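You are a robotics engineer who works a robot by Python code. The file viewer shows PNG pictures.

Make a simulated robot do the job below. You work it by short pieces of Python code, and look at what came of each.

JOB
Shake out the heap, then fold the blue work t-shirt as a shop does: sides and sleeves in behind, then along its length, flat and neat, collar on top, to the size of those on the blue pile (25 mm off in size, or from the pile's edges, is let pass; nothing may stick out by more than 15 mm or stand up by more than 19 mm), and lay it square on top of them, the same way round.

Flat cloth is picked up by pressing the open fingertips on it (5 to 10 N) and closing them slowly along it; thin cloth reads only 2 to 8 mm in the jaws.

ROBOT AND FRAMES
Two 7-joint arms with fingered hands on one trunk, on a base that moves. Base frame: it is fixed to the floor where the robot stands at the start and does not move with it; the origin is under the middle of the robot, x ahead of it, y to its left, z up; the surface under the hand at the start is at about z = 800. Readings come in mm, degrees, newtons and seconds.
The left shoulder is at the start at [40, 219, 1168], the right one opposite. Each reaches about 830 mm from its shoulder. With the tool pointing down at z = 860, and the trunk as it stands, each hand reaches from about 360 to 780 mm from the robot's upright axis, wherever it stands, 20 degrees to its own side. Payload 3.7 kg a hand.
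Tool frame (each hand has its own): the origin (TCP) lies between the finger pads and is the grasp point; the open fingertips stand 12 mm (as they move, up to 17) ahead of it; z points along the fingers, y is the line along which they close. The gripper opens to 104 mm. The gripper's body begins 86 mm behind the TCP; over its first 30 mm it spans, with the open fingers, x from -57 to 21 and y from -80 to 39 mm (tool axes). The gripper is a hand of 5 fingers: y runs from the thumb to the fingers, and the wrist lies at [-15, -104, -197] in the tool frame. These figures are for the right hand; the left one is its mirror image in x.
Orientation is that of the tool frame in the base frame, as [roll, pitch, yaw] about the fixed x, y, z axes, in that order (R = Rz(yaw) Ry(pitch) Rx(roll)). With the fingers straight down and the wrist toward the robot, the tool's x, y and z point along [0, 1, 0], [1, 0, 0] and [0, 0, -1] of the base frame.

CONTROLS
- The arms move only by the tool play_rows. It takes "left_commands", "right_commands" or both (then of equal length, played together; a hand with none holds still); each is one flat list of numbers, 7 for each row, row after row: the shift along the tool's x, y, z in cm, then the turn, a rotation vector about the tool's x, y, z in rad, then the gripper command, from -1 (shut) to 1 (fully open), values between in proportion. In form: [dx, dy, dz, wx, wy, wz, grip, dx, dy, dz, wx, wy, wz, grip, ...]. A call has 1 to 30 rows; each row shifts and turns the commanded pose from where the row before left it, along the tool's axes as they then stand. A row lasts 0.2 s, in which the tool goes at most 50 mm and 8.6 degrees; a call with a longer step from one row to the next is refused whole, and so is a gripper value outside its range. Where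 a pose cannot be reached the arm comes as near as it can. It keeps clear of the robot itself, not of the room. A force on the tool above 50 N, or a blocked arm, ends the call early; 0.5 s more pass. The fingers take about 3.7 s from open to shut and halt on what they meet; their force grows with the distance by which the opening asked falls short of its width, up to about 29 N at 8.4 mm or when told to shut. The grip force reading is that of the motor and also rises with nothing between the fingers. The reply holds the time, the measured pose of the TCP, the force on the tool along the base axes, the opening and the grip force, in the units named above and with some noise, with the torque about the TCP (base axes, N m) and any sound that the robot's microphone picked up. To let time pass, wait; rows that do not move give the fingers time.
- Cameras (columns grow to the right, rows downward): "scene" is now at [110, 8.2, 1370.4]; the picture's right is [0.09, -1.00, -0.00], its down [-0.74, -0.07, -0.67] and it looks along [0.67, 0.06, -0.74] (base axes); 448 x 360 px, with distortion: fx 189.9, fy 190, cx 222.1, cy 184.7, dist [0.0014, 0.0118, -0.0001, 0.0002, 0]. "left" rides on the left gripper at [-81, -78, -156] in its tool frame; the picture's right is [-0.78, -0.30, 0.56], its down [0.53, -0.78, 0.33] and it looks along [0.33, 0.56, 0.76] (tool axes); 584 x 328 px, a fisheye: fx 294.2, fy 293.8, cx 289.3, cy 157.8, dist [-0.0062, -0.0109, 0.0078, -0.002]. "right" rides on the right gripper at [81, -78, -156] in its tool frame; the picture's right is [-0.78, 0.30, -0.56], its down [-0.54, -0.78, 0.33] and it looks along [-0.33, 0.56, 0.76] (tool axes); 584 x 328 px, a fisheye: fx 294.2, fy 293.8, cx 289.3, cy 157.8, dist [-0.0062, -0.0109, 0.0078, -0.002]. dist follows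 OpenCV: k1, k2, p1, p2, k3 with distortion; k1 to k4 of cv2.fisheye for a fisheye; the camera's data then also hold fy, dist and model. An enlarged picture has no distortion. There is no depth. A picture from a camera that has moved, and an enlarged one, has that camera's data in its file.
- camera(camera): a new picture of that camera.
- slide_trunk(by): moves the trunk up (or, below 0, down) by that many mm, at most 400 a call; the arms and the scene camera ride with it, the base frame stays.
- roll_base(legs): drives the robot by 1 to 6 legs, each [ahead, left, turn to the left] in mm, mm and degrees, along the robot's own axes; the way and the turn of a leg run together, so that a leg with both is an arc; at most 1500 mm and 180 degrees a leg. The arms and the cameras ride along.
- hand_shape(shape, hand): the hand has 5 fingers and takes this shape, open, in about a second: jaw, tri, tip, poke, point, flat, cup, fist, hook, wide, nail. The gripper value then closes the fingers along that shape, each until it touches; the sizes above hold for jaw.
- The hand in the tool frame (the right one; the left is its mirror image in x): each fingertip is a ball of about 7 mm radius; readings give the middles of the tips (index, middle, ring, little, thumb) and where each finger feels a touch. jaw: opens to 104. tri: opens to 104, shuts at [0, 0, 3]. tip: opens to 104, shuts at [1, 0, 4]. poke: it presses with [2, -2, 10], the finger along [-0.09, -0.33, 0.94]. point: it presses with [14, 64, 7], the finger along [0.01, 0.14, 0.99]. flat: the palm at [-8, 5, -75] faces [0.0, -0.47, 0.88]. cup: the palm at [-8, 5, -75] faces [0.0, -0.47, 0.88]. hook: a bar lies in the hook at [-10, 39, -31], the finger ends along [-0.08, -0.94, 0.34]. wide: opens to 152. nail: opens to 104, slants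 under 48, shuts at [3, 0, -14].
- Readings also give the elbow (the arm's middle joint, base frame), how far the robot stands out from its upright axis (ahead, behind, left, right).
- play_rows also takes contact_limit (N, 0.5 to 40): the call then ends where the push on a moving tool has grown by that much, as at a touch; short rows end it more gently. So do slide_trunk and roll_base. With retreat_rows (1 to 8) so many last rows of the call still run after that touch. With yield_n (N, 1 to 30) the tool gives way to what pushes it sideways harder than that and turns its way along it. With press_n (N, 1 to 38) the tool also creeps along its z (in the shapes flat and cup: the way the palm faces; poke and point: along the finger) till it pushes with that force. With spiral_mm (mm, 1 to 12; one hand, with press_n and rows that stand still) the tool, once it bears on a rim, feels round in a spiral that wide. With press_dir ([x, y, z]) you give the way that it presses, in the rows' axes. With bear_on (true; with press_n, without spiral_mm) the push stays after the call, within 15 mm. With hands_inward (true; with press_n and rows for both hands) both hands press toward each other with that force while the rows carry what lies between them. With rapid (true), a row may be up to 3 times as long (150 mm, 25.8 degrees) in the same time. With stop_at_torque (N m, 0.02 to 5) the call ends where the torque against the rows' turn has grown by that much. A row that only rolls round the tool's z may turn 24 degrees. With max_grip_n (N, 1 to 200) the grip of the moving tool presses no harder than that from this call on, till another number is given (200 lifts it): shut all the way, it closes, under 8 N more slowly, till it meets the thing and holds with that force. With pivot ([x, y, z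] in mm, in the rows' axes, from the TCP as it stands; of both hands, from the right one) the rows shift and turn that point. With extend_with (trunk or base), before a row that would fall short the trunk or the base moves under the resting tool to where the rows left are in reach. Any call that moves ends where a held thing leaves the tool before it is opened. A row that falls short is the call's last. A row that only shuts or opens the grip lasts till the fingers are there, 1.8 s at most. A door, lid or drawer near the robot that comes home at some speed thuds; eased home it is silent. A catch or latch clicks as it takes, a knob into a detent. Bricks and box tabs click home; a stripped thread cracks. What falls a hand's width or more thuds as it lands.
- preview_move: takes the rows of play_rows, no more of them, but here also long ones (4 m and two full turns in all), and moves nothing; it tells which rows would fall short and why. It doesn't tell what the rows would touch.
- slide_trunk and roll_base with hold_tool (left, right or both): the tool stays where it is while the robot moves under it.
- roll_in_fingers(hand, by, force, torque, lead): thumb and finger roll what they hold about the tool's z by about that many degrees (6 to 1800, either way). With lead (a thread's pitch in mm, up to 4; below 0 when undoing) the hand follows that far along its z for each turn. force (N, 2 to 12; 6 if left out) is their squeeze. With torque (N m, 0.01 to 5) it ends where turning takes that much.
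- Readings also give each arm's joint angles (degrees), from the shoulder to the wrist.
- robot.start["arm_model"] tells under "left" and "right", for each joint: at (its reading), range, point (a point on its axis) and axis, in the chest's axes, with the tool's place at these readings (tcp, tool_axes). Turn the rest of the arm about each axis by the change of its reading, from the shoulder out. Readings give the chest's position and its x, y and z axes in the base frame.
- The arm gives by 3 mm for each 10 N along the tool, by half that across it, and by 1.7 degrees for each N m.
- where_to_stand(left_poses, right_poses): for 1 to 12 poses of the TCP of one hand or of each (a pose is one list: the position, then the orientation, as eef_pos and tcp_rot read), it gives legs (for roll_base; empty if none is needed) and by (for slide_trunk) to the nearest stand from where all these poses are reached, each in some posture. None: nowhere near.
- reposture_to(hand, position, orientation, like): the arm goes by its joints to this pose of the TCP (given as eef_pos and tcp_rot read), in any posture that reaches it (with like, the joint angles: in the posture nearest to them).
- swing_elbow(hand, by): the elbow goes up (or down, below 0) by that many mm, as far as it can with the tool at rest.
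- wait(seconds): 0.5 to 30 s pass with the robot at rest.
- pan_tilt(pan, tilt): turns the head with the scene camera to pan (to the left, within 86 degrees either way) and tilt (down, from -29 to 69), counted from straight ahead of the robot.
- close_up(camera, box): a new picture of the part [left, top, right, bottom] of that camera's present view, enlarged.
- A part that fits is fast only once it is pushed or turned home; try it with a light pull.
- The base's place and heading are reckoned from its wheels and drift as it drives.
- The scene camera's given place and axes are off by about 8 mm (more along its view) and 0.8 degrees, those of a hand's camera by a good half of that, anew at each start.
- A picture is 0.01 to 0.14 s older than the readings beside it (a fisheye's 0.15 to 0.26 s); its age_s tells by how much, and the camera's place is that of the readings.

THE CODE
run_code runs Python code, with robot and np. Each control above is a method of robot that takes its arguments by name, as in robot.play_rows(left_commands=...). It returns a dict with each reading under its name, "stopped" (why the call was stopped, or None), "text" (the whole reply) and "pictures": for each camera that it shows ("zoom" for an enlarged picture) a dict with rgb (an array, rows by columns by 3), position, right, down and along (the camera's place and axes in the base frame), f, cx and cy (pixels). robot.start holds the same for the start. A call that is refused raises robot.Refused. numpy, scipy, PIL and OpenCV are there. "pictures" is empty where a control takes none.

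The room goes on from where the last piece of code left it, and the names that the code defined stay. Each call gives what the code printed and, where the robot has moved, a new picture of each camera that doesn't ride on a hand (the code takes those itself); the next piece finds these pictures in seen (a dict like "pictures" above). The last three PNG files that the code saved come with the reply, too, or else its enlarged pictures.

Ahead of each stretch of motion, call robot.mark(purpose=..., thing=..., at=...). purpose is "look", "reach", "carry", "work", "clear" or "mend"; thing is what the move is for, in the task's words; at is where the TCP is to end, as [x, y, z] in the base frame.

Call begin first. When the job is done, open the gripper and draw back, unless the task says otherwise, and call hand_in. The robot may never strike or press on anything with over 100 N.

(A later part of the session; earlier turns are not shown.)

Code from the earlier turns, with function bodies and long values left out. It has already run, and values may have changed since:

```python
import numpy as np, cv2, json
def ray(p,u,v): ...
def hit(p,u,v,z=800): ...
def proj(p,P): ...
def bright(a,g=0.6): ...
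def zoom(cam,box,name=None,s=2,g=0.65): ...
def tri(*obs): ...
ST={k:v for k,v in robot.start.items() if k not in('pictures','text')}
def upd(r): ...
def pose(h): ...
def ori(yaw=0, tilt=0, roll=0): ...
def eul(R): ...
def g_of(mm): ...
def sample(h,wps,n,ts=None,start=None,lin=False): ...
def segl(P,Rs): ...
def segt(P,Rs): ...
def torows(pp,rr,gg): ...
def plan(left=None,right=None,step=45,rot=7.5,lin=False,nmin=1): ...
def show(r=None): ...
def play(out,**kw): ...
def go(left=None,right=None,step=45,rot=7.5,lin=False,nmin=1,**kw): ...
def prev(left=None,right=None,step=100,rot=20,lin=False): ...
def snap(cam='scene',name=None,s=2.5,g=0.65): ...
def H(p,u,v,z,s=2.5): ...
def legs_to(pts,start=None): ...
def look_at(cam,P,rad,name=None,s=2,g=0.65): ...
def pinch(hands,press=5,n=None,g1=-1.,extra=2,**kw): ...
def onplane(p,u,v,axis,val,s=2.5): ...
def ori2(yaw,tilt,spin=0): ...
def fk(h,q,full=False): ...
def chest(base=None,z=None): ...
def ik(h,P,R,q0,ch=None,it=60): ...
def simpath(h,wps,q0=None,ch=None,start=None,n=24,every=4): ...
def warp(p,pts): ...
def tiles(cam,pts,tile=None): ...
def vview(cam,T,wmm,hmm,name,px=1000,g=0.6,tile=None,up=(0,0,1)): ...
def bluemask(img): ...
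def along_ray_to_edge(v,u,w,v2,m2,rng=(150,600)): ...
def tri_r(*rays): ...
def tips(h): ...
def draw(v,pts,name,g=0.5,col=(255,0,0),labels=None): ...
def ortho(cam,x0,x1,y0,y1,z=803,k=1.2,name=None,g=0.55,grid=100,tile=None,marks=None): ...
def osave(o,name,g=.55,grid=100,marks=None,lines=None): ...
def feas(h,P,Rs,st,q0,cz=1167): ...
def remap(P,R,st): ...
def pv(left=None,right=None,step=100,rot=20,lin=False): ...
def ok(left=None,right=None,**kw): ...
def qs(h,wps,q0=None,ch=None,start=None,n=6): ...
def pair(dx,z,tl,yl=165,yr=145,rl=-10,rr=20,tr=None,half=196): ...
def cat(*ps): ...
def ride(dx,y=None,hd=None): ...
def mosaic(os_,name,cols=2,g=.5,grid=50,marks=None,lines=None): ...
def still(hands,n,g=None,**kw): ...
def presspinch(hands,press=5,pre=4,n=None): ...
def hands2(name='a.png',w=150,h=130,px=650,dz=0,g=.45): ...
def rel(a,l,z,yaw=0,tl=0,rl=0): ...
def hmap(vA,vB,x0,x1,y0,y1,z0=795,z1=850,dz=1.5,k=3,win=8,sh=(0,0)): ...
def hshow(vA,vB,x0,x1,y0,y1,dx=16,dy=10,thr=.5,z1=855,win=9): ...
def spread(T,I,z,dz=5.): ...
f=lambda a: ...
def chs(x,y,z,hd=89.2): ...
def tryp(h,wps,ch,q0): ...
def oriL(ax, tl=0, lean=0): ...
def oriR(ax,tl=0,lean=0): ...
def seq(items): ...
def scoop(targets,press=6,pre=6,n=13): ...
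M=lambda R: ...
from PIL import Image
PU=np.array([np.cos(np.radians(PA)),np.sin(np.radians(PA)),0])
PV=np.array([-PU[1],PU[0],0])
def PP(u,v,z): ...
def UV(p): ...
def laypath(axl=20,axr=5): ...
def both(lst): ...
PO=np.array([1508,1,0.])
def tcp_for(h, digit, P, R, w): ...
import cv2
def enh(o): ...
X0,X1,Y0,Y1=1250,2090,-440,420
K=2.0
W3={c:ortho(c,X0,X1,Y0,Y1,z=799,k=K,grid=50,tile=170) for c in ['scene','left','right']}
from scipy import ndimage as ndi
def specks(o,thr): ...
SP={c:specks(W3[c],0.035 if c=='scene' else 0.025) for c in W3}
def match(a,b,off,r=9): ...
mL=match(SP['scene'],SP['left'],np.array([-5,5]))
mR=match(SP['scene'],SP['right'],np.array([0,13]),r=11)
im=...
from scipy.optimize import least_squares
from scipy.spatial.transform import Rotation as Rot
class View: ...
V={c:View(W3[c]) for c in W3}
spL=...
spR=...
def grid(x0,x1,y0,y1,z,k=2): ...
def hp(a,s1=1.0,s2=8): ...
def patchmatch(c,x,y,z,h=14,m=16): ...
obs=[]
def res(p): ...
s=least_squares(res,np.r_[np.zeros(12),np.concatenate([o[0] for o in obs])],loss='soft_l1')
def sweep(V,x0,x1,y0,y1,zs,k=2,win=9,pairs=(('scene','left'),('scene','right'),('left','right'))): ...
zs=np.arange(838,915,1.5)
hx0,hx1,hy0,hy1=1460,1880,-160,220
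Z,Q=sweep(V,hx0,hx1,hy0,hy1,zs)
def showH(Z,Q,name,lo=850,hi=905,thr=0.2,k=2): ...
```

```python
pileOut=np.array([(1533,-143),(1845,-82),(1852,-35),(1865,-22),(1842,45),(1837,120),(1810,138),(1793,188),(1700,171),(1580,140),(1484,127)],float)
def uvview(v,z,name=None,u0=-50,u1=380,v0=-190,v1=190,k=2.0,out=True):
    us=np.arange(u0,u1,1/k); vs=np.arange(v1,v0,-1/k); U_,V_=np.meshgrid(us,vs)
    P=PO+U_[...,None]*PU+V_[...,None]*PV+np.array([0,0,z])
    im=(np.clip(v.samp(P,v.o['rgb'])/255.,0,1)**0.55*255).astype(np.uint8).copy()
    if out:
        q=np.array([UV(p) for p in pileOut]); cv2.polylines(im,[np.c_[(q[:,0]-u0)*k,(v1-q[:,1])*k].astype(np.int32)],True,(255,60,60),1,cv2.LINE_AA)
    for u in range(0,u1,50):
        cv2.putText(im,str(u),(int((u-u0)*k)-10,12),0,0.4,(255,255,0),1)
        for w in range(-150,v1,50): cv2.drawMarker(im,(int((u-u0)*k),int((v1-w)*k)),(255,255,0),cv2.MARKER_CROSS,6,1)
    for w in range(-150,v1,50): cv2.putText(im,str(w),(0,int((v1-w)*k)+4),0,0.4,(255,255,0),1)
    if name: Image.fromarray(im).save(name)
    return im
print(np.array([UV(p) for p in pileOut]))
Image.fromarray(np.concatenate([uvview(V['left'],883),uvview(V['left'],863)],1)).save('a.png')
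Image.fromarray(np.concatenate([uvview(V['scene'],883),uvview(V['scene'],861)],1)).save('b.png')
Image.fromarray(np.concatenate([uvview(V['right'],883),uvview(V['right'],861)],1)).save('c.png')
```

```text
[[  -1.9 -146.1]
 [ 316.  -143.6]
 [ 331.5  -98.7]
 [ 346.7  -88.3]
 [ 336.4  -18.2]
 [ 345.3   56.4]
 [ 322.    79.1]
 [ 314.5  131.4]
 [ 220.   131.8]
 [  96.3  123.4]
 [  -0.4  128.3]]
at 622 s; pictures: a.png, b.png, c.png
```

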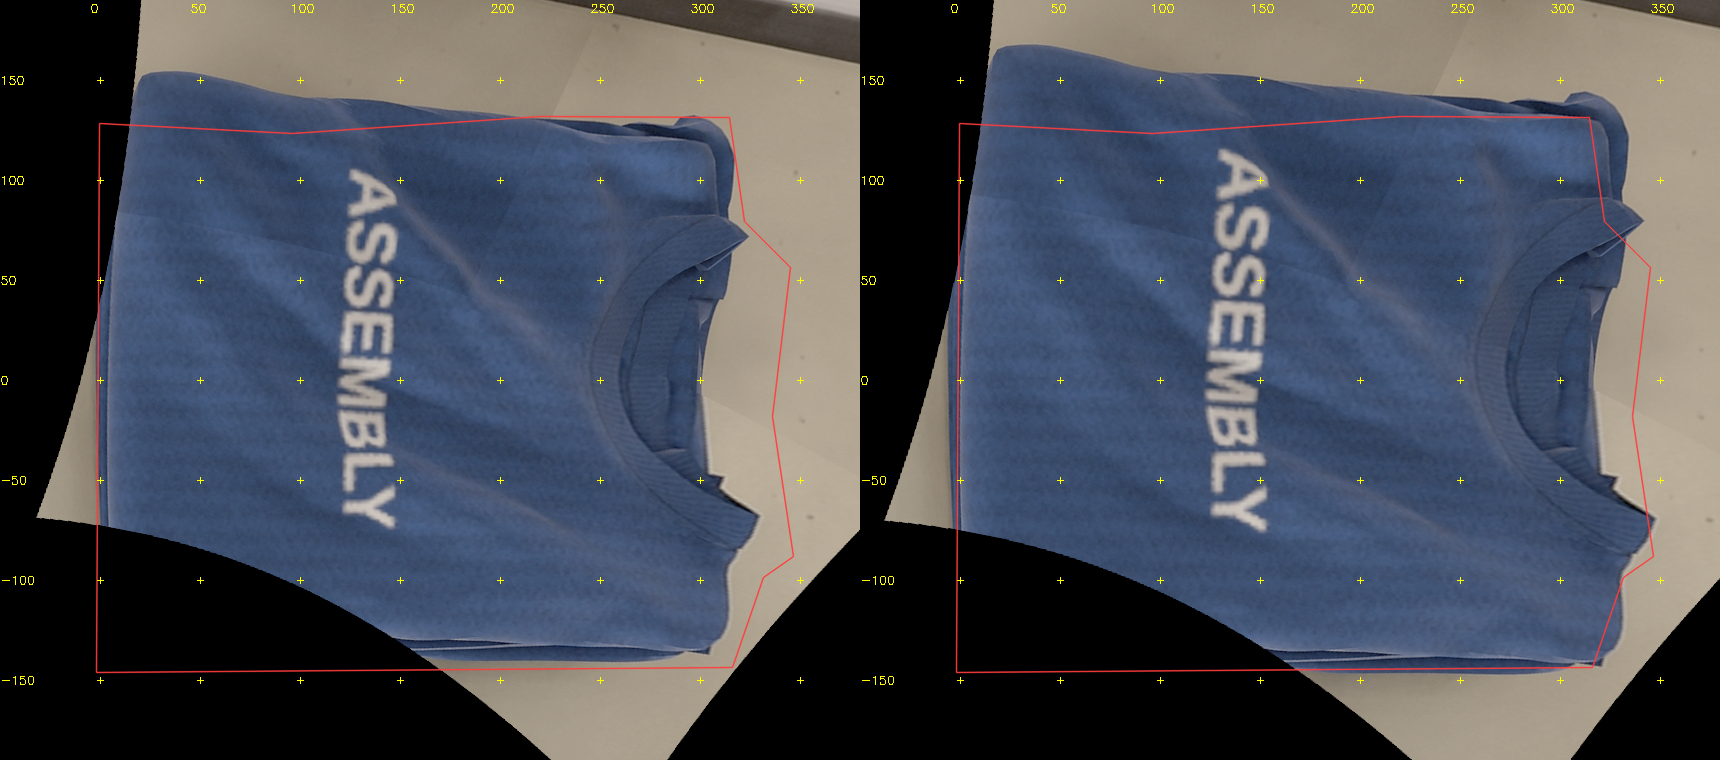

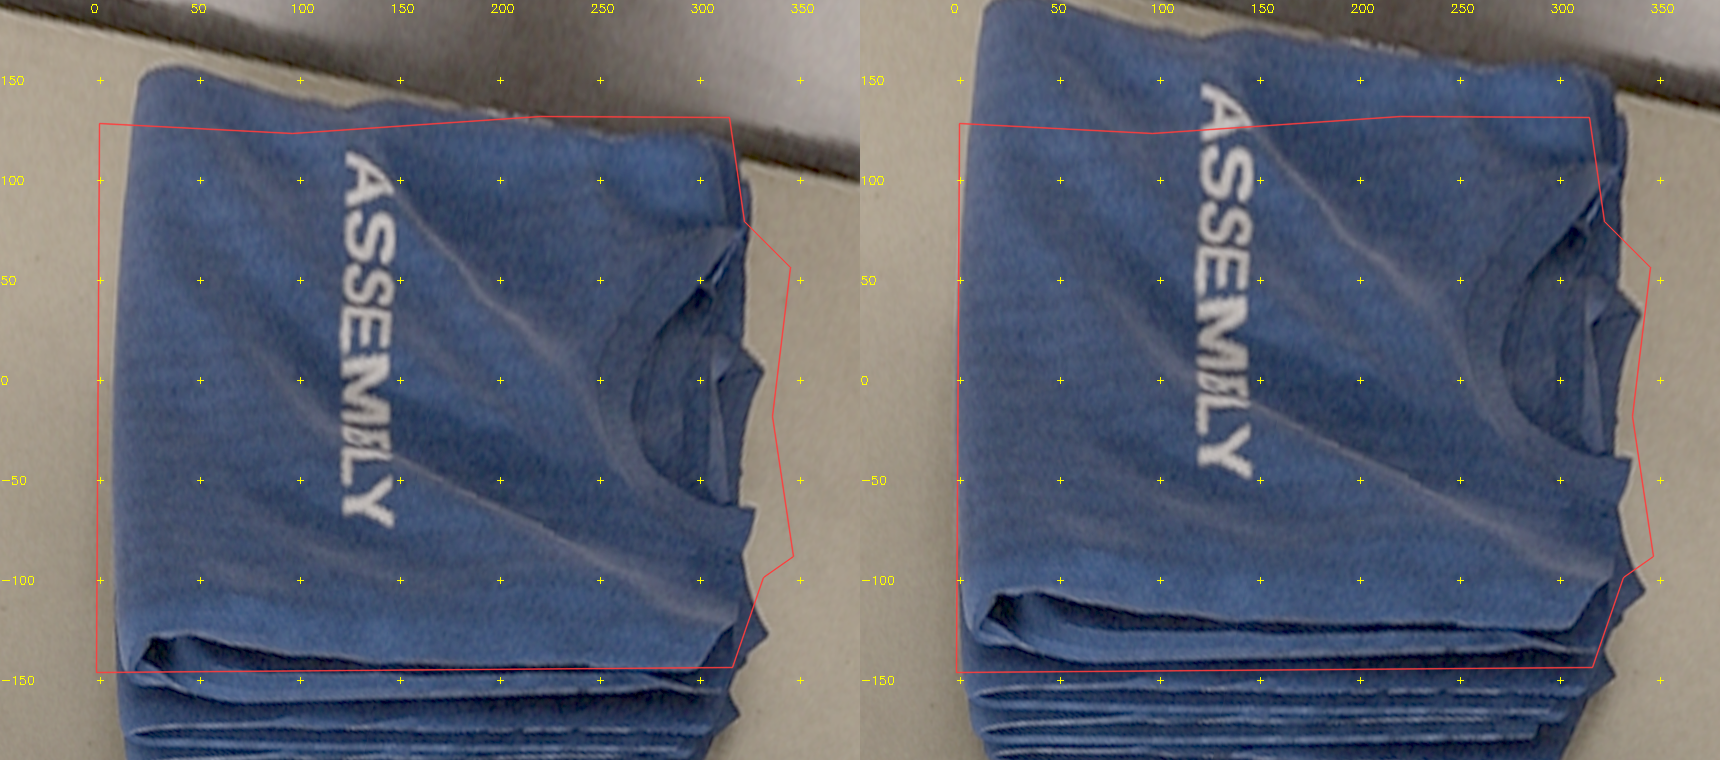

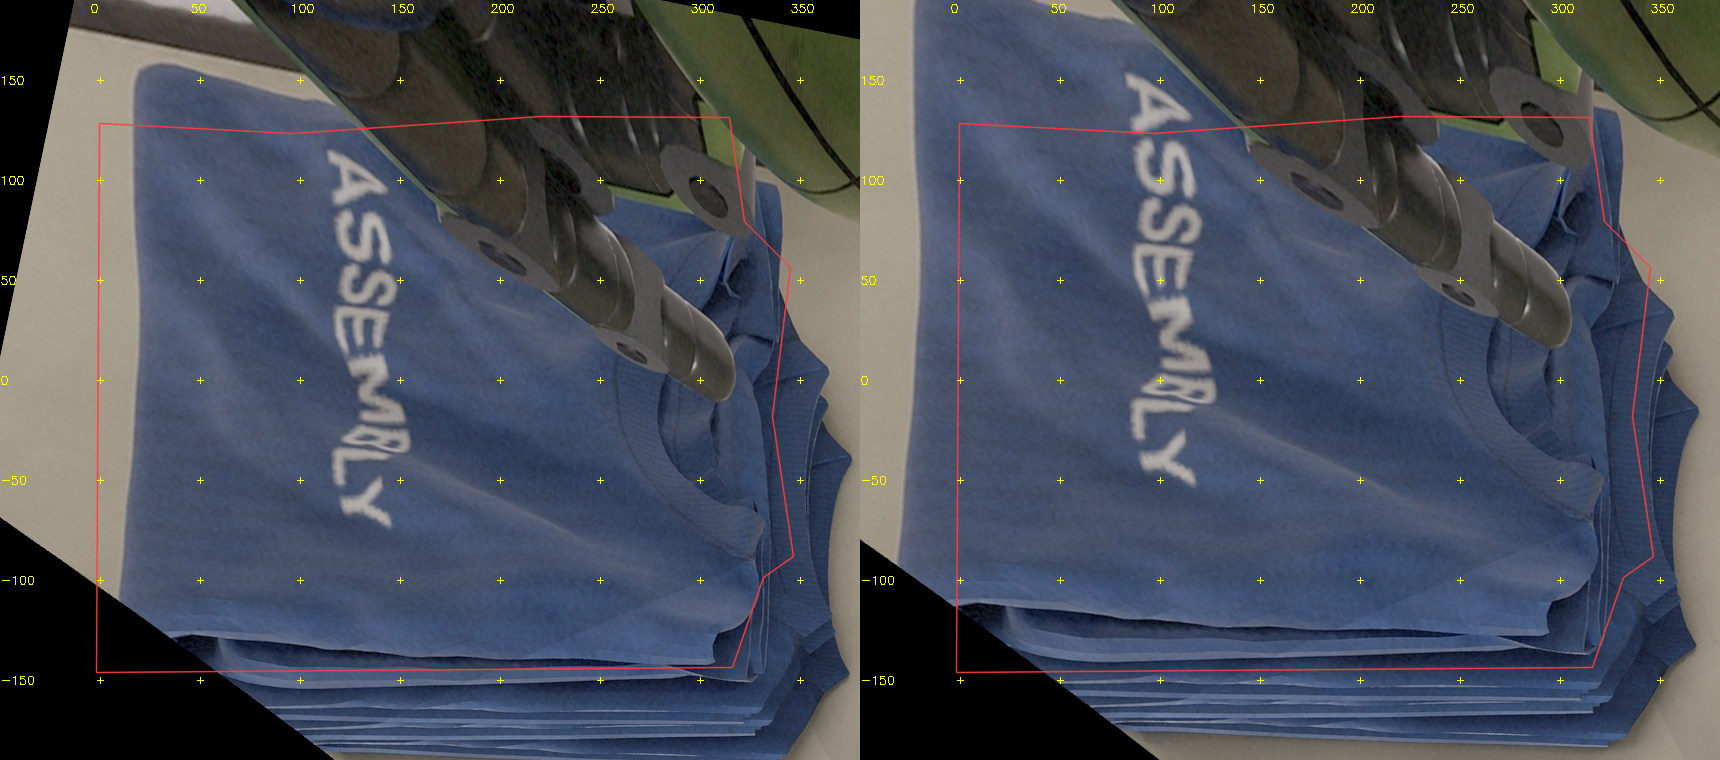

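```python
OFFL=np.array([5,5,0.])
Rg=oriL(10.6,8,25)
Pg=tcp_for('left','index',PP(33,-102,912)+OFFL,Rg,36)
L=[(np.array([1550,-40,990.]),oriL(16,7,21),g_of(37)),(Pg,Rg,g_of(36))]
print(Pg)
Rg2=oriL(10.6,18,25); Pg2=tcp_for('left','index',PP(33,-120,870)+OFFL,Rg2,9)
print(ok(left=L+[(Pg2,Rg2,-1)]))
if ok(left=L):
    robot.mark(purpose='reach',thing='fold edge of the folded blue t-shirt',at=[float(x) for x in Pg])
    go(left=L,step=35)
    show()
    print([(UV(t),t[2].round(1)) for t in tips('left')[[0,4]]])
    vview('left',pose('left')[0]+[0,0,-25],200,150,'a.png',px=1000)
    vview('scene',pose('left')[0]+[0,0,-25],260,200,'b.png',px=900)
```

```text
[1538.4  -93.   912. ]
every row is in reach
True
every row is in reach
L p=[1538.4  -93.4  912.1] rot=[171.6 -25.  101. ] F=[-0.5  0.  -0.2] open=36.2 gf=0.1 elbow=[1254.1 -423.  1070.2]
   q=[ 37.9  77.9 -38.8 111.6 100.2 -45.8 -58.4]
R p=[1927.8  -69.7 1010.3] rot=[-179.6   22.   -89.5] F=[ 1.4 -0.2  0.4] open=41.2 gf=0.1 elbow=[2183.  -364.9 1108.1]
   q=[ 85.3  33.5 -67.5  82.1 101.5 -71.2 -60.9]
t=624.5 base=[1758.7, -610.9, 80.3] chest=[1755.9, -609.0, 1121.9] out=[600.0, 370.0, 600.0, 450.0] head=[-0.1, 55.0] stopped=None
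[(array([ 38.6, -98.3]), np.float64(911.8)), (array([-12.1, -95.6]), np.float64(906.2))]
at 625 s; pictures: scene, a.png, b.png
```

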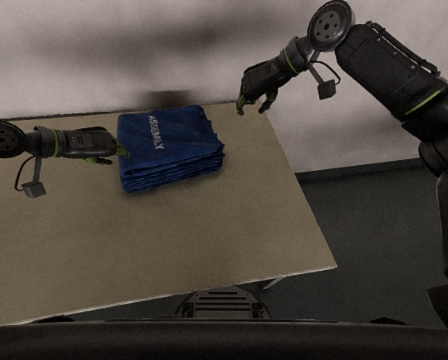

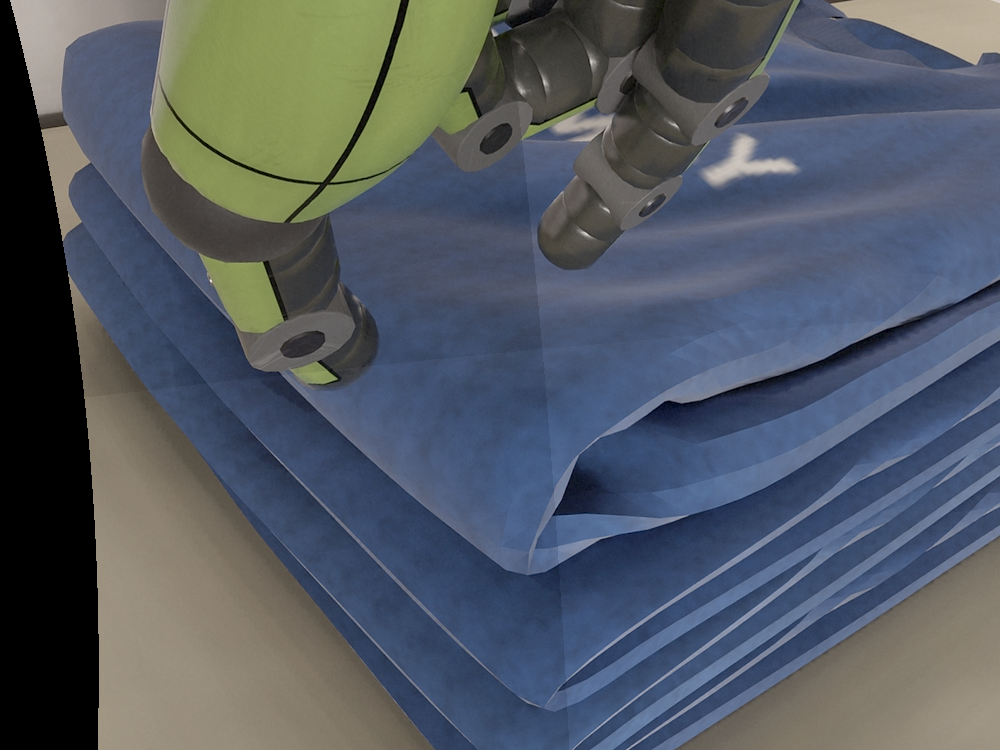

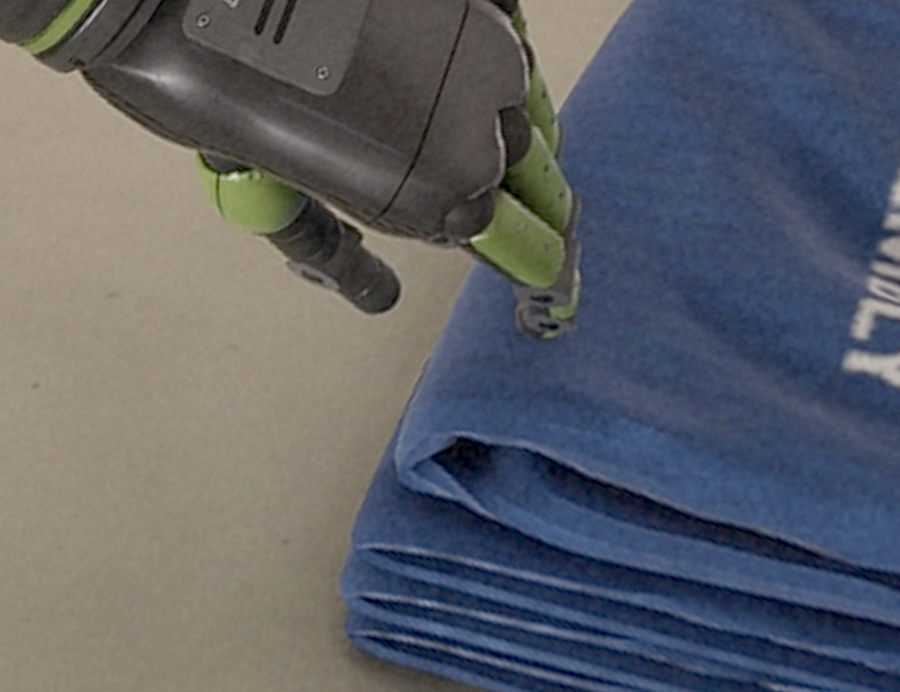

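```python
def getV(c,x0,x1,y0,y1,z,k=5,tile=150):
    return View(ortho(c,x0,x1,y0,y1,z=z,k=k,grid=50,tile=tile))
a=getV('left',1460,1680,-200,20,870); b=getV('scene',1440,1660,-200,20,870)
Image.fromarray(np.concatenate([uvview(a,870,u0=-50,u1=110,v0=-180,v1=-20,k=5),uvview(b,870,u0=-50,u1=110,v0=-180,v1=-20,k=5)],1)).save('a.png')
print(UV(a.C),a.C[2],UV(b.C),b.C[2])
for t in tips('left')[[0,4]]:
    print(UV(t),t[2],'in left',UV(a.plane(t)),'in scene',UV(b.plane(t)))
```

```text
[ -86.3 -233.5] 1007.3 [ 165.4 -552.8] 1313.7
[ 38.6 -98.3] 911.8449570797671 in left [ 93.4 -39. ] in scene [ 25.4 -51. ]
[-12.1 -95.6] 906.2348030032394 in left [ 14.5 -46.2] in scene [-27.9 -54.9]
at 625 s; pictures: a.png
```

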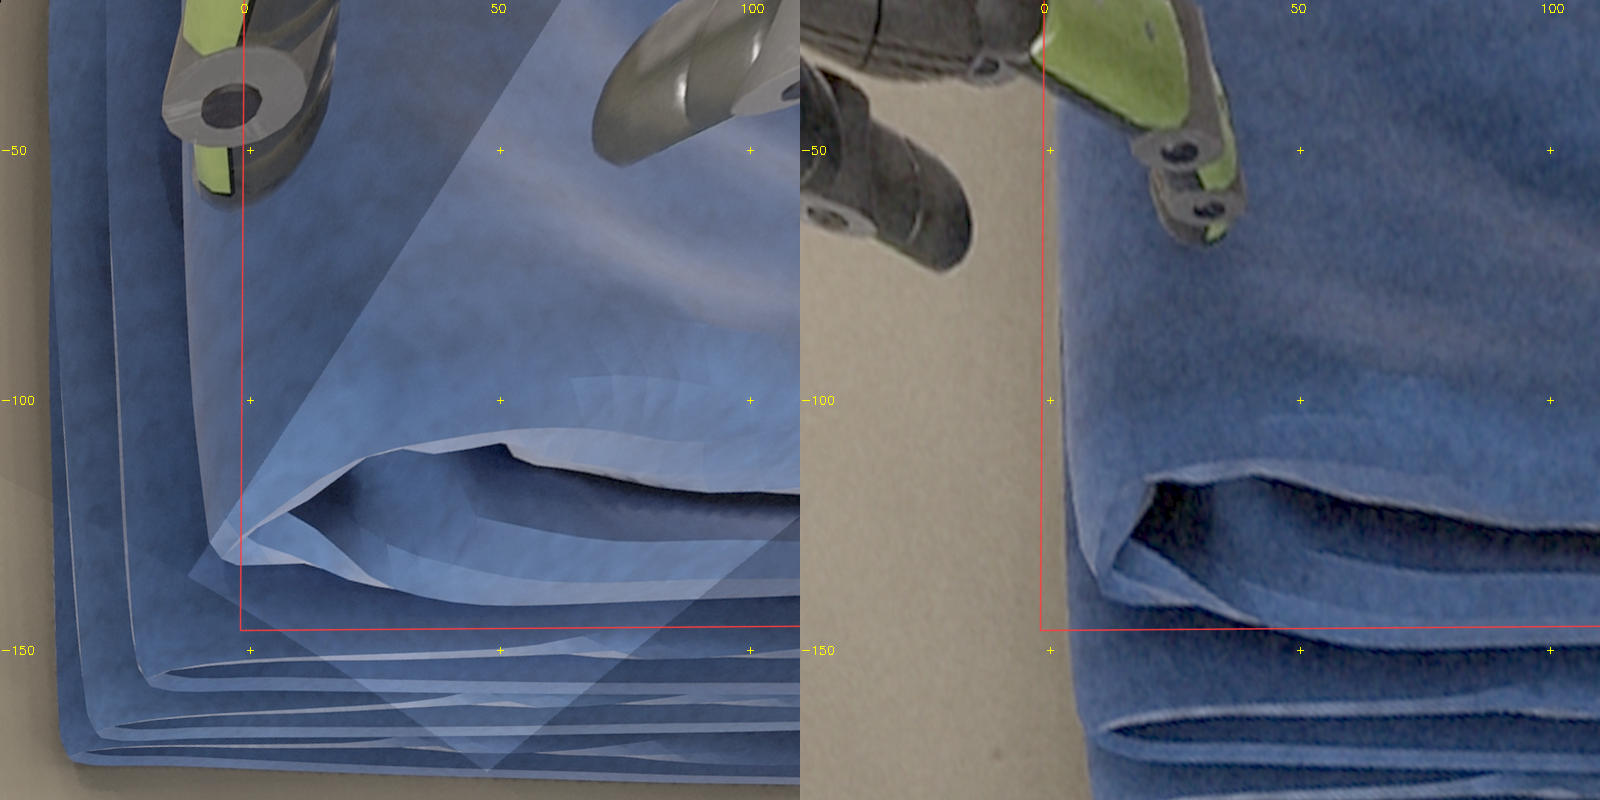

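```python
Rg=oriL(10.6,8,25)
P1=tcp_for('left','index',PP(34,-104,875),Rg,36)
Rg2=oriL(10.6,17,25); P2=tcp_for('left','index',PP(34,-104,875),Rg2,10)
if ok(left=[(P1,Rg,g_of(36)),(P2,Rg2,g_of(10))]):
    robot.mark(purpose='reach',thing='fold edge of the folded blue t-shirt',at=[float(x) for x in P2])
    go(left=[(P1,Rg,g_of(36))],step=10)
    print(ST['text'][-0:][:0] if False else '', [(UV(t),t[2].round(1)) for t in tips('left')[[0,4]]])
    show()
    vview('left',pose('left')[0]+[0,0,-5],150,110,'a.png',px=900)
    vview('scene',pose('left')[0]+[0,0,-5],200,150,'b.png',px=800)
```

```text
every row is in reach
 [(array([  34. , -103.7]), np.float64(875.0)), (array([ -16.8, -100.6]), np.float64(869.7))]
L p=[1534.8  -99.4  875.4] rot=[172.  -25.1 100.4] F=[-0.5  0.4  0.7] open=36.4 gf=0.0 elbow=[1253.  -429.2 1065.9]
   q=[ 32.9  78.3 -40.5 111.2 100.2 -40.5 -62.6]
R p=[1928.   -69.6 1010.4] rot=[-179.6   22.   -89.5] F=[ 1.6 -0.1  0.5] open=41.2 gf=0.1 elbow=[2183.  -364.9 1108.1]
   q=[ 85.3  33.5 -67.5  82.1 101.6 -71.2 -60.9]
t=625.7 base=[1758.7, -610.9, 80.3] chest=[1755.9, -609.0, 1122.0] out=[600.0, 370.0, 600.0, 450.0] head=[-0.1, 55.0] stopped=None
at 626 s; pictures: scene, a.png, b.png
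```

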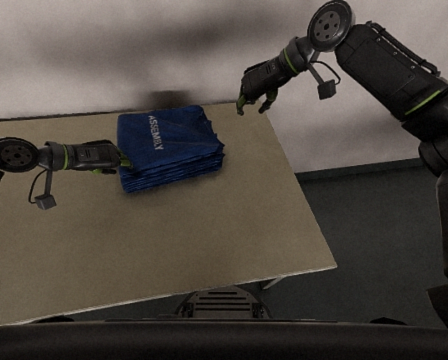

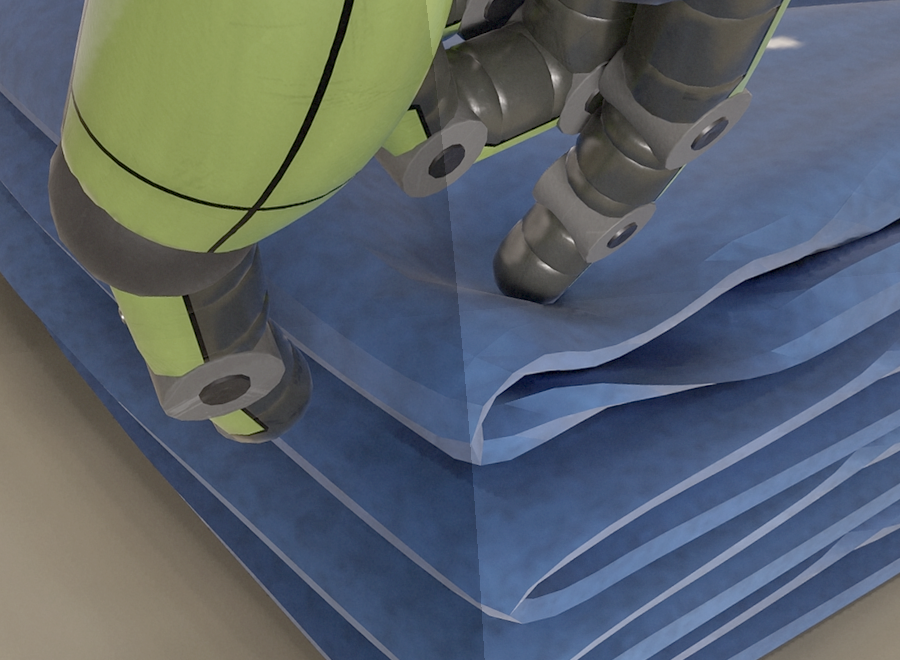

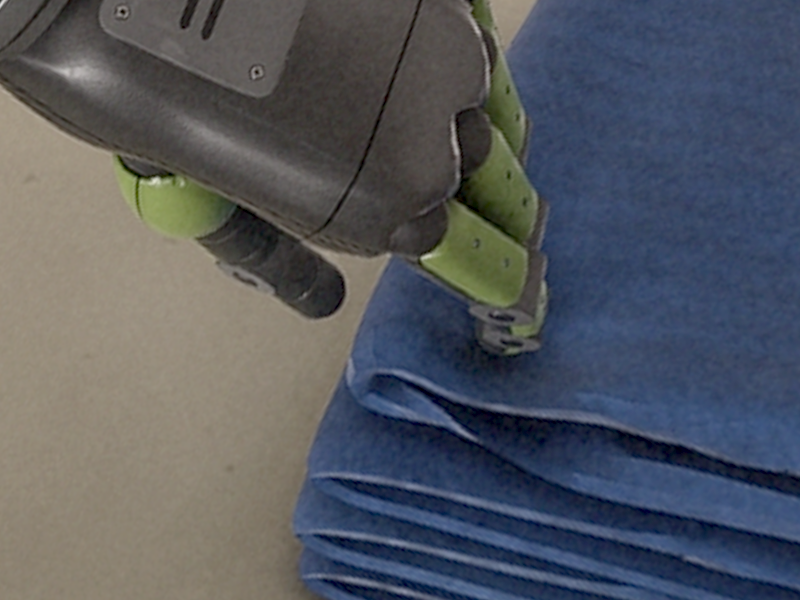

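```python
Ra=oriL(10.6,11,25); Pa=tcp_for('left','index',PP(34,-104,875),Ra,31)
Rb=oriL(10.6,20,25); Pb=tcp_for('left','index',PP(34,-104,875),Rb,11)
tg={'left':[(Pa,Ra,g_of(31)),(Pb,Rb,g_of(11))]}
if ok(left=tg['left']):
    r=scoop(tg,press=3,pre=4,n=4)
    show(); print([(UV(t),t[2].round(1)) for t in tips('left')[[0,4]]])
    vview('left',pose('left')[0]+[0,0,-5],150,110,'a.png',px=900)
    vview('scene',pose('left')[0]+[0,0,-5],200,150,'b.png',px=800)
```

```text
every row is in reach
L p=[1547.1  -98.4  875.8] rot=[160.3 -25.  100.4] F=[ 0.4 -1.   5.3] open=1.4 gf=28.5 elbow=[1253.9 -434.  1054. ]
   q=[ 24.7  76.8 -34.8 105.6 123.  -38.2 -86.3]
R p=[1928.3  -70.1 1010.4] rot=[-179.7   22.   -89.6] F=[ 1.3 -0.4  0.3] open=41.2 gf=0.0 elbow=[2183.  -364.9 1108.1]
   q=[ 85.3  33.4 -67.5  81.9 101.6 -71.2 -61. ]
t=629.3 base=[1758.7, -610.9, 80.3] chest=[1756.2, -609.8, 1122.1] out=[600.0, 370.0, 600.0, 460.0] head=[-0.1, 55.0] stopped=None
[(array([  27.6, -104.5]), np.float64(872.7)), (array([  10.3, -101.1]), np.float64(871.0))]
at 629 s; pictures: scene, a.png, b.png
```

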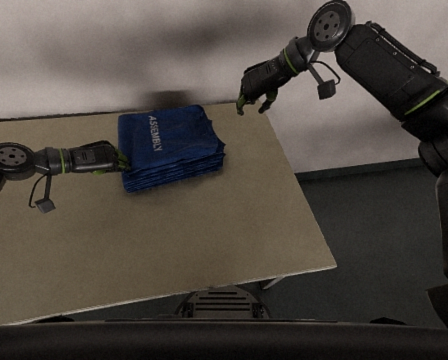

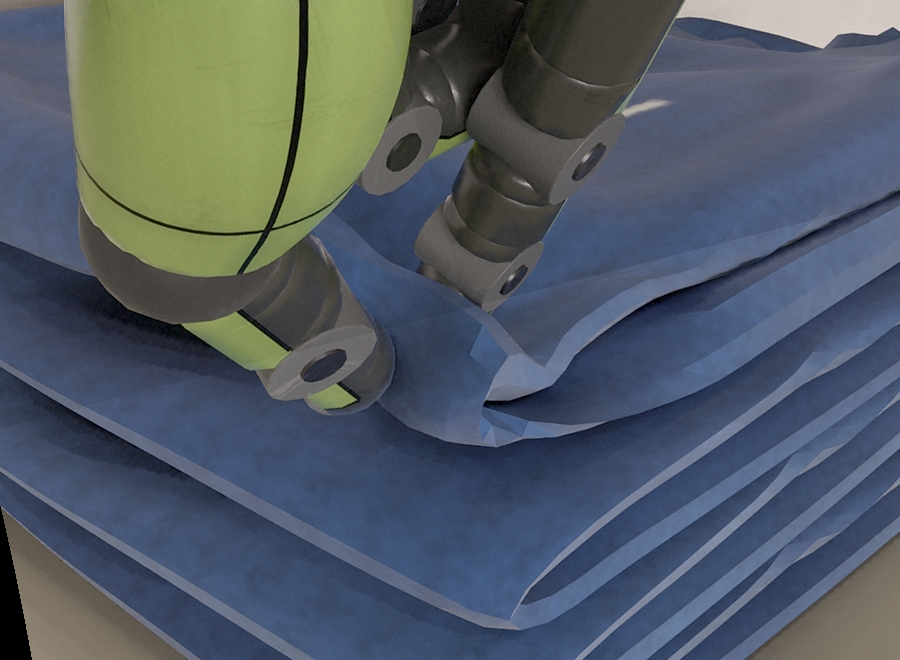

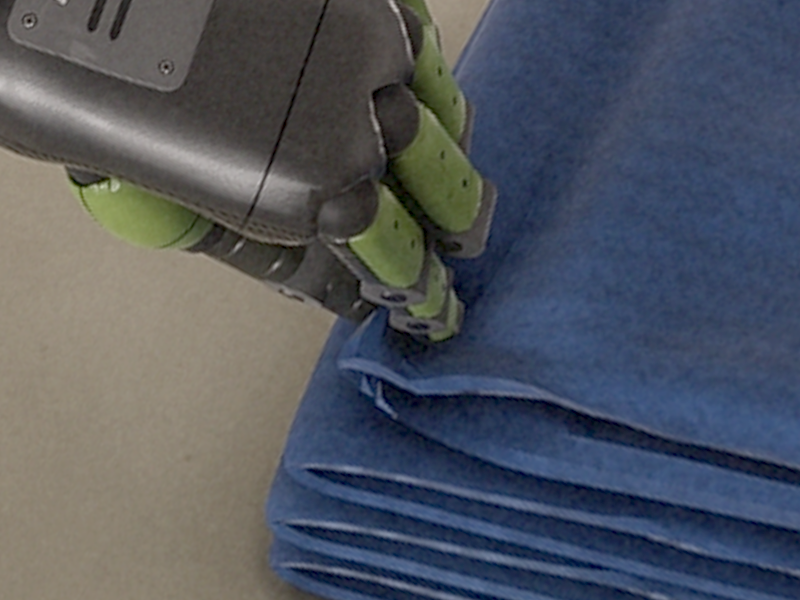

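```python
p0,R0=pose('left')
L=[(p0+[0,0,5],R0,-1),(p0+[0,0,6]-PV*17-PU*3,R0,-1)]
if ok(left=L):
    robot.mark(purpose='work',thing='fold edge of the folded blue t-shirt, square on the pile',at=[float(x) for x in L[-1][0]])
    go(left=L,step=4)
    show(); print([(UV(t),t[2].round(1)) for t in tips('left')[[0,4]]])
    vs=getV('scene',1420,1920,-240,300,870,k=2.5,tile=200)
    Image.fromarray(np.concatenate([uvview(vs,883),uvview(vs,861)],1)).save('b.png')
    vview('left',pose('left')[0]+[0,0,-5],220,150,'a.png',px=1000)
```

```text
every row is in reach
L p=[1547.  -114.8  879.4] rot=[160.2 -25.  100.5] F=[0.  1.8 0.8] open=0.0 gf=29.6 elbow=[1247.  -444.9 1071. ]
   q=[ 21.1  80.8 -33.6 109.5 126.2 -34.9 -87.7]
R p=[1928.   -69.8 1010.4] rot=[-179.6   22.   -89.5] F=[ 1.3 -0.4  0.5] open=41.2 gf=0.1 elbow=[2183.  -364.9 1108.1]
   q=[ 85.3  33.5 -67.5  82.1 101.6 -71.2 -60.9]
t=631.8 base=[1758.7, -610.9, 80.3] chest=[1755.9, -609.1, 1121.9] out=[600.0, 370.0, 600.0, 460.0] head=[-0.1, 55.0] stopped=None
[(array([  24.5, -121.9]), np.float64(875.9)), (array([   7.2, -117.2]), np.float64(874.6))]
at 632 s; pictures: scene, b.png, a.png
```

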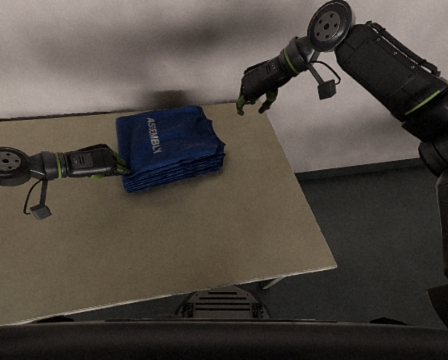

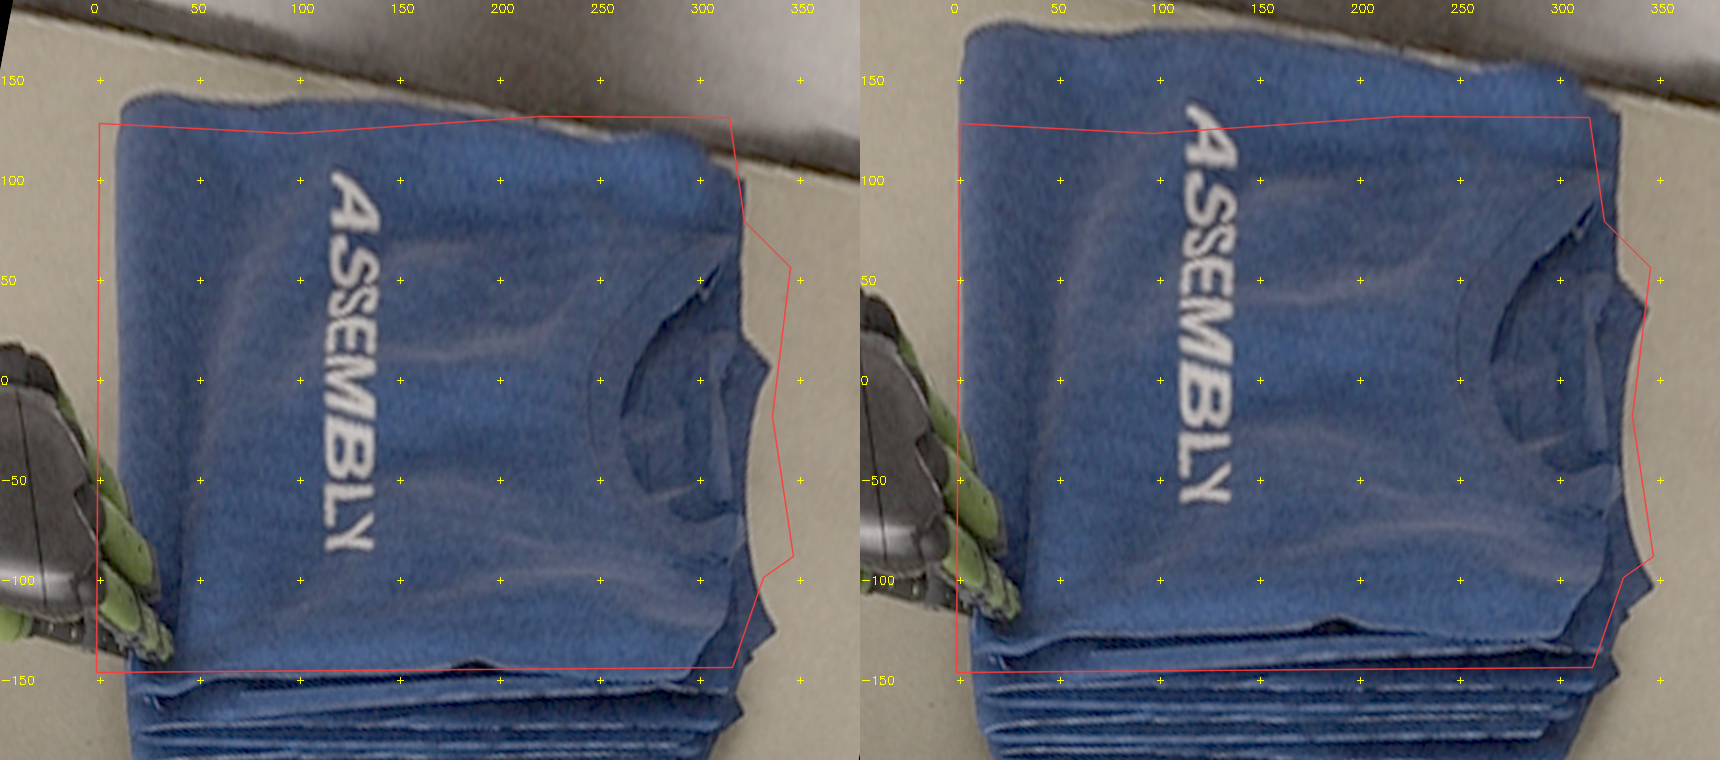

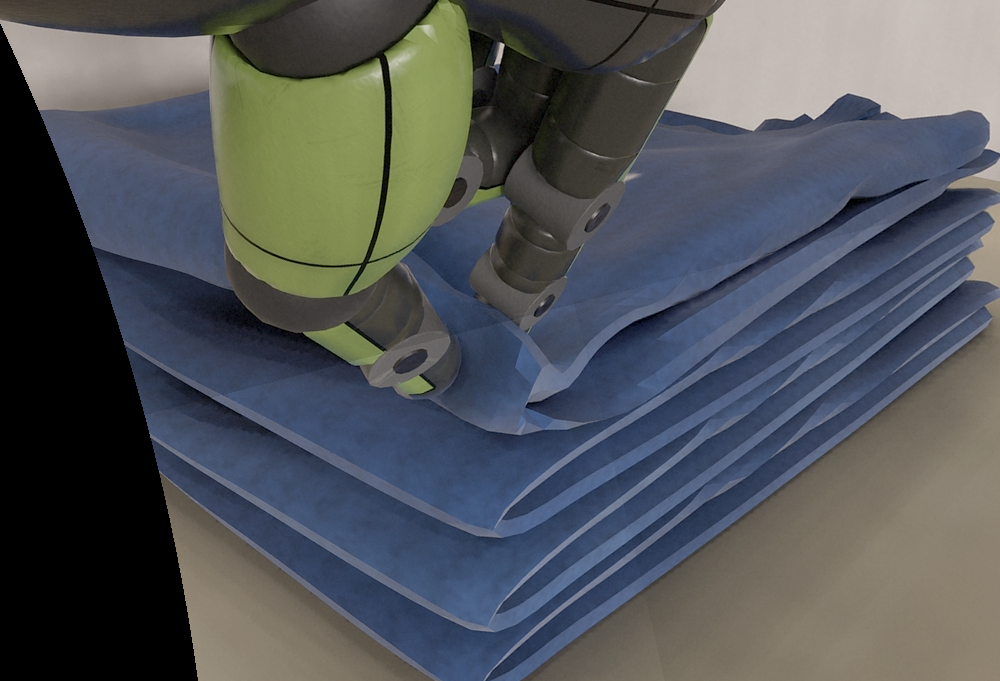

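```python
p0,R0=pose('left')
Ra=oriL(10.6,12,25); Pa=tcp_for('left','index',PP(24,-126,880),Ra,28)
L=[(p0-PV*4.5+[0,0,0.5],R0,-1)]
if ok(left=L+[(Pa,Ra,g_of(28))]):
    robot.mark(purpose='work',thing='fold edge of the folded blue t-shirt, square on the pile',at=[float(x) for x in L[-1][0]])
    go(left=L,step=3)
    robot.mark(purpose='clear',thing='folded blue t-shirt on the blue pile',at=[float(x) for x in Pa])
    go(left=[(Pa,Ra,g_of(28))],nmin=6)
    show(); print([(UV(t),t[2].round(1)) for t in tips('left')[[0,4]]])
    vs=getV('scene',1420,1920,-240,300,870,k=2.5,tile=200)
    Image.fromarray(np.concatenate([uvview(vs,883),uvview(vs,861)],1)).save('b.png')
    vview('left',pose('left')[0]+[0,0,-5],220,150,'a.png',px=1000)
```

```text
every row is in reach
L p=[1533.6 -121.5  872.2] rot=[138.4 -45.9 121.6] F=[-1.   0.5  0.1] open=26.6 gf=0.2 elbow=[1258.1 -533.   991.1]
   q=[ -27.7   63.5    8.7  114.9  148.7  -21.6 -138.8]
R p=[1927.9  -69.9 1010.5] rot=[-179.7   22.   -89.6] F=[ 1.  -0.1  0.3] open=41.2 gf=0.1 elbow=[2183.1 -365.  1107.1]
   q=[ 85.3  33.4 -67.5  81.8 101.6 -71.3 -61. ]
t=634.6 base=[1758.6, -610.9, 80.3] chest=[1755.7, -609.6, 1122.0] out=[600.0, 370.0, 580.0, 450.0] head=[-0.1, 55.0] stopped=None
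[(array([  22.7, -126.1]), np.float64(880.0)), (array([ -15. , -119.3]), np.float64(860.6))]
at 635 s; pictures: scene, b.png, a.png
```

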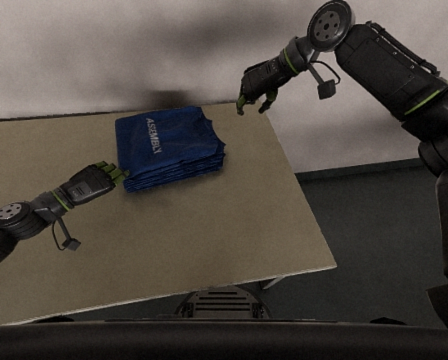

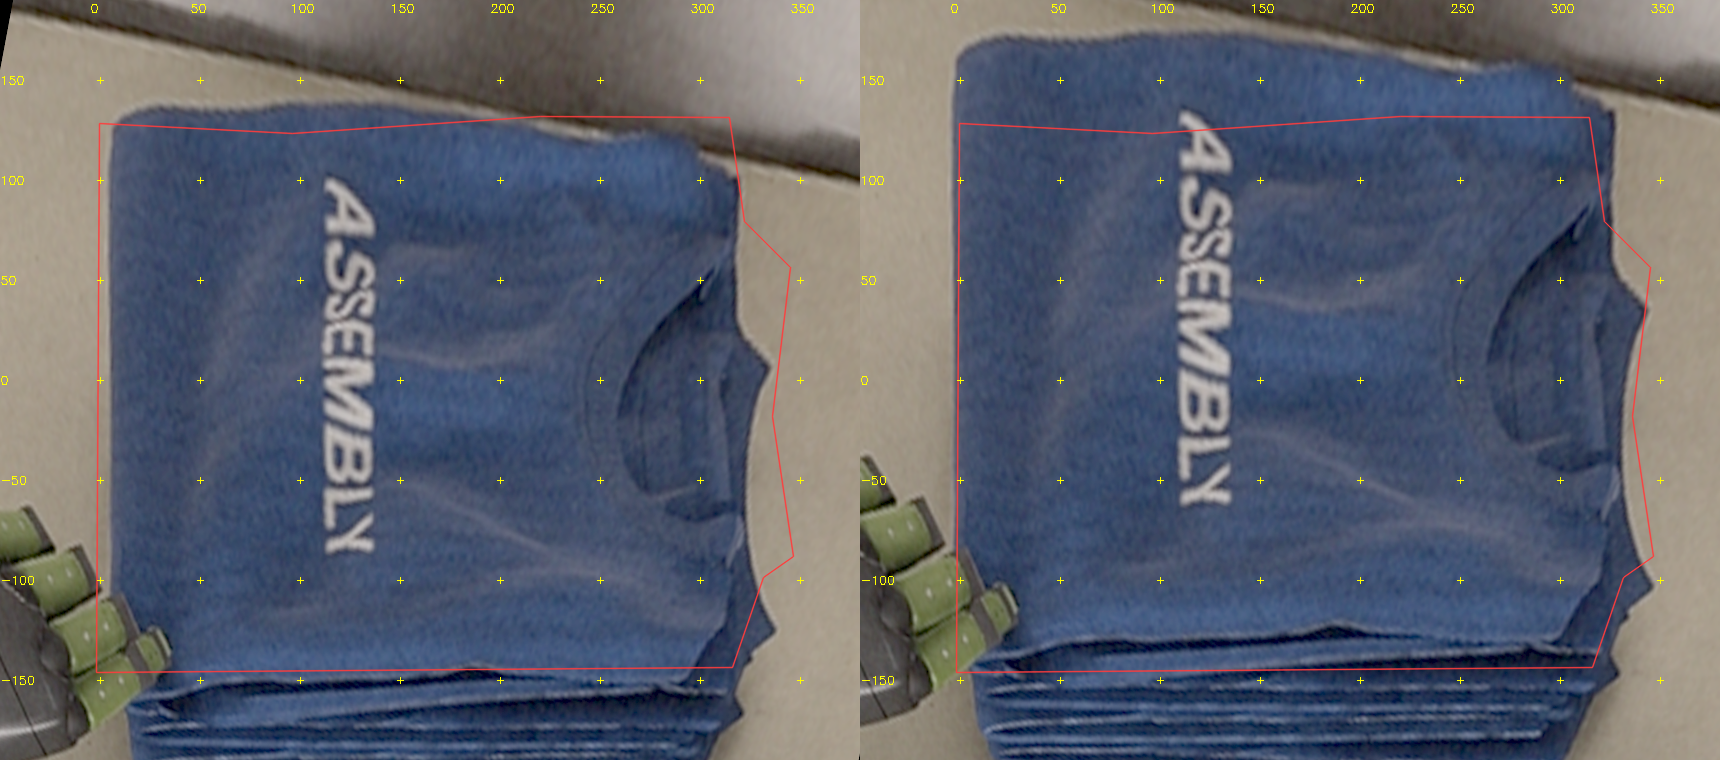

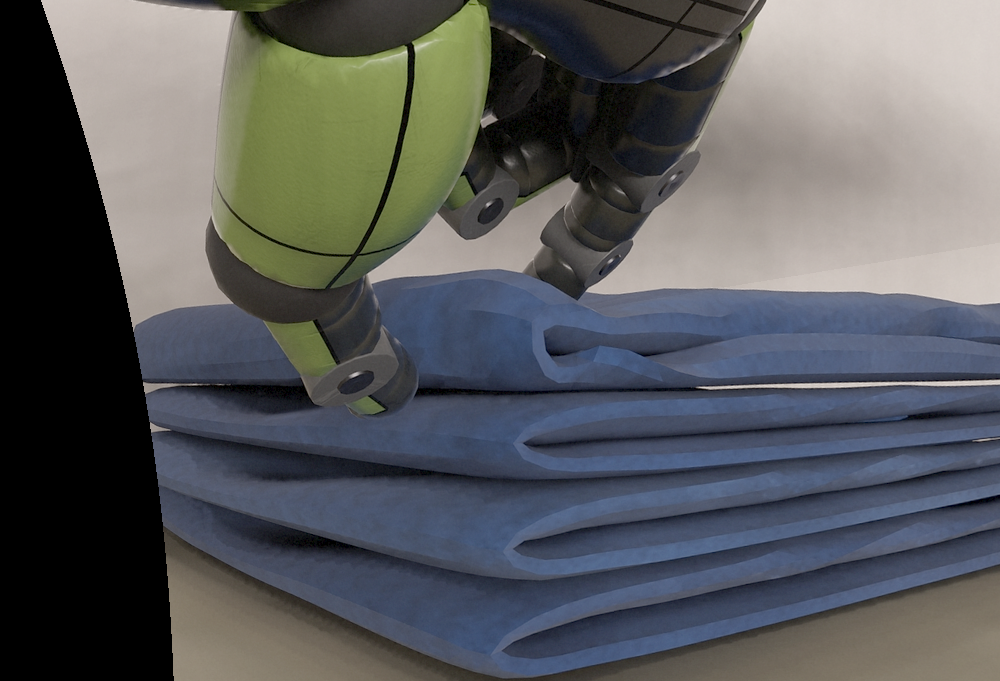

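```python
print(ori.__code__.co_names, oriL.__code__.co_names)
import types
mine={'M','V','K','W','Z','Q','a','b','s','z','r','L','R_','R0','p0','Ra','Rb','Rg','Rot','grid','hp','res','obs','match','enh','im','vs','zs','X0','X1','Y0','Y1','tg','PL','PR','RL','RR','sep','both','UV','PP','PO','PU','PV','PA','T','R','p','h','f','c','o','q','x','y','i','e','t','it','lg','ch','end','sc','SP','View','sweep','pl','pr','Rl','Rr','P1','P2','Pa','Pb','Pg','L2','R2','VL','VR'}
import dis
for n,fn in list(globals().items()):
    if isinstance(fn,types.FunctionType) and fn.__globals__ is globals():
        def gl(co):
            o_={i_.argval for i_ in dis.get_instructions(co) if i_.opname=='LOAD_GLOBAL'}
            for c_ in co.co_consts:
                if isinstance(c_,types.CodeType): o_|=gl(c_)
            return o_
        u_=gl(fn.__code__)&mine
        if u_: print(n,u_)
R0=Rot.from_matrix(np.array([[0,1,0],[1,0,0],[0,0,-1.]]).T)
print(oriL(10.6,8,25).as_euler('xyz',degrees=True), oriR(0,0,22).as_euler('xyz',degrees=True), oriL(25,5,15).as_euler('xyz',degrees=True))
vview('left',PP(130,-20,870),420,130,'a.png',px=1600)
print(robot.camera(camera='left')['pictures']['left']['position'])
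```

```text
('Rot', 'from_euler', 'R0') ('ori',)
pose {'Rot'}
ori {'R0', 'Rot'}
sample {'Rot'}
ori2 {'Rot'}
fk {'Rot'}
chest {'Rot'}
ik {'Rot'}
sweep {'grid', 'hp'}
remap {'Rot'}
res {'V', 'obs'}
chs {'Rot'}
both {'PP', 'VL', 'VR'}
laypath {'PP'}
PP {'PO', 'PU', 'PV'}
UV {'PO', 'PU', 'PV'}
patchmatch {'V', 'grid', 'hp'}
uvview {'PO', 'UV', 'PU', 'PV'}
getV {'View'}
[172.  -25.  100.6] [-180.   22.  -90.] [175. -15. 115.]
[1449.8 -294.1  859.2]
at 635 s; pictures: a.png
```

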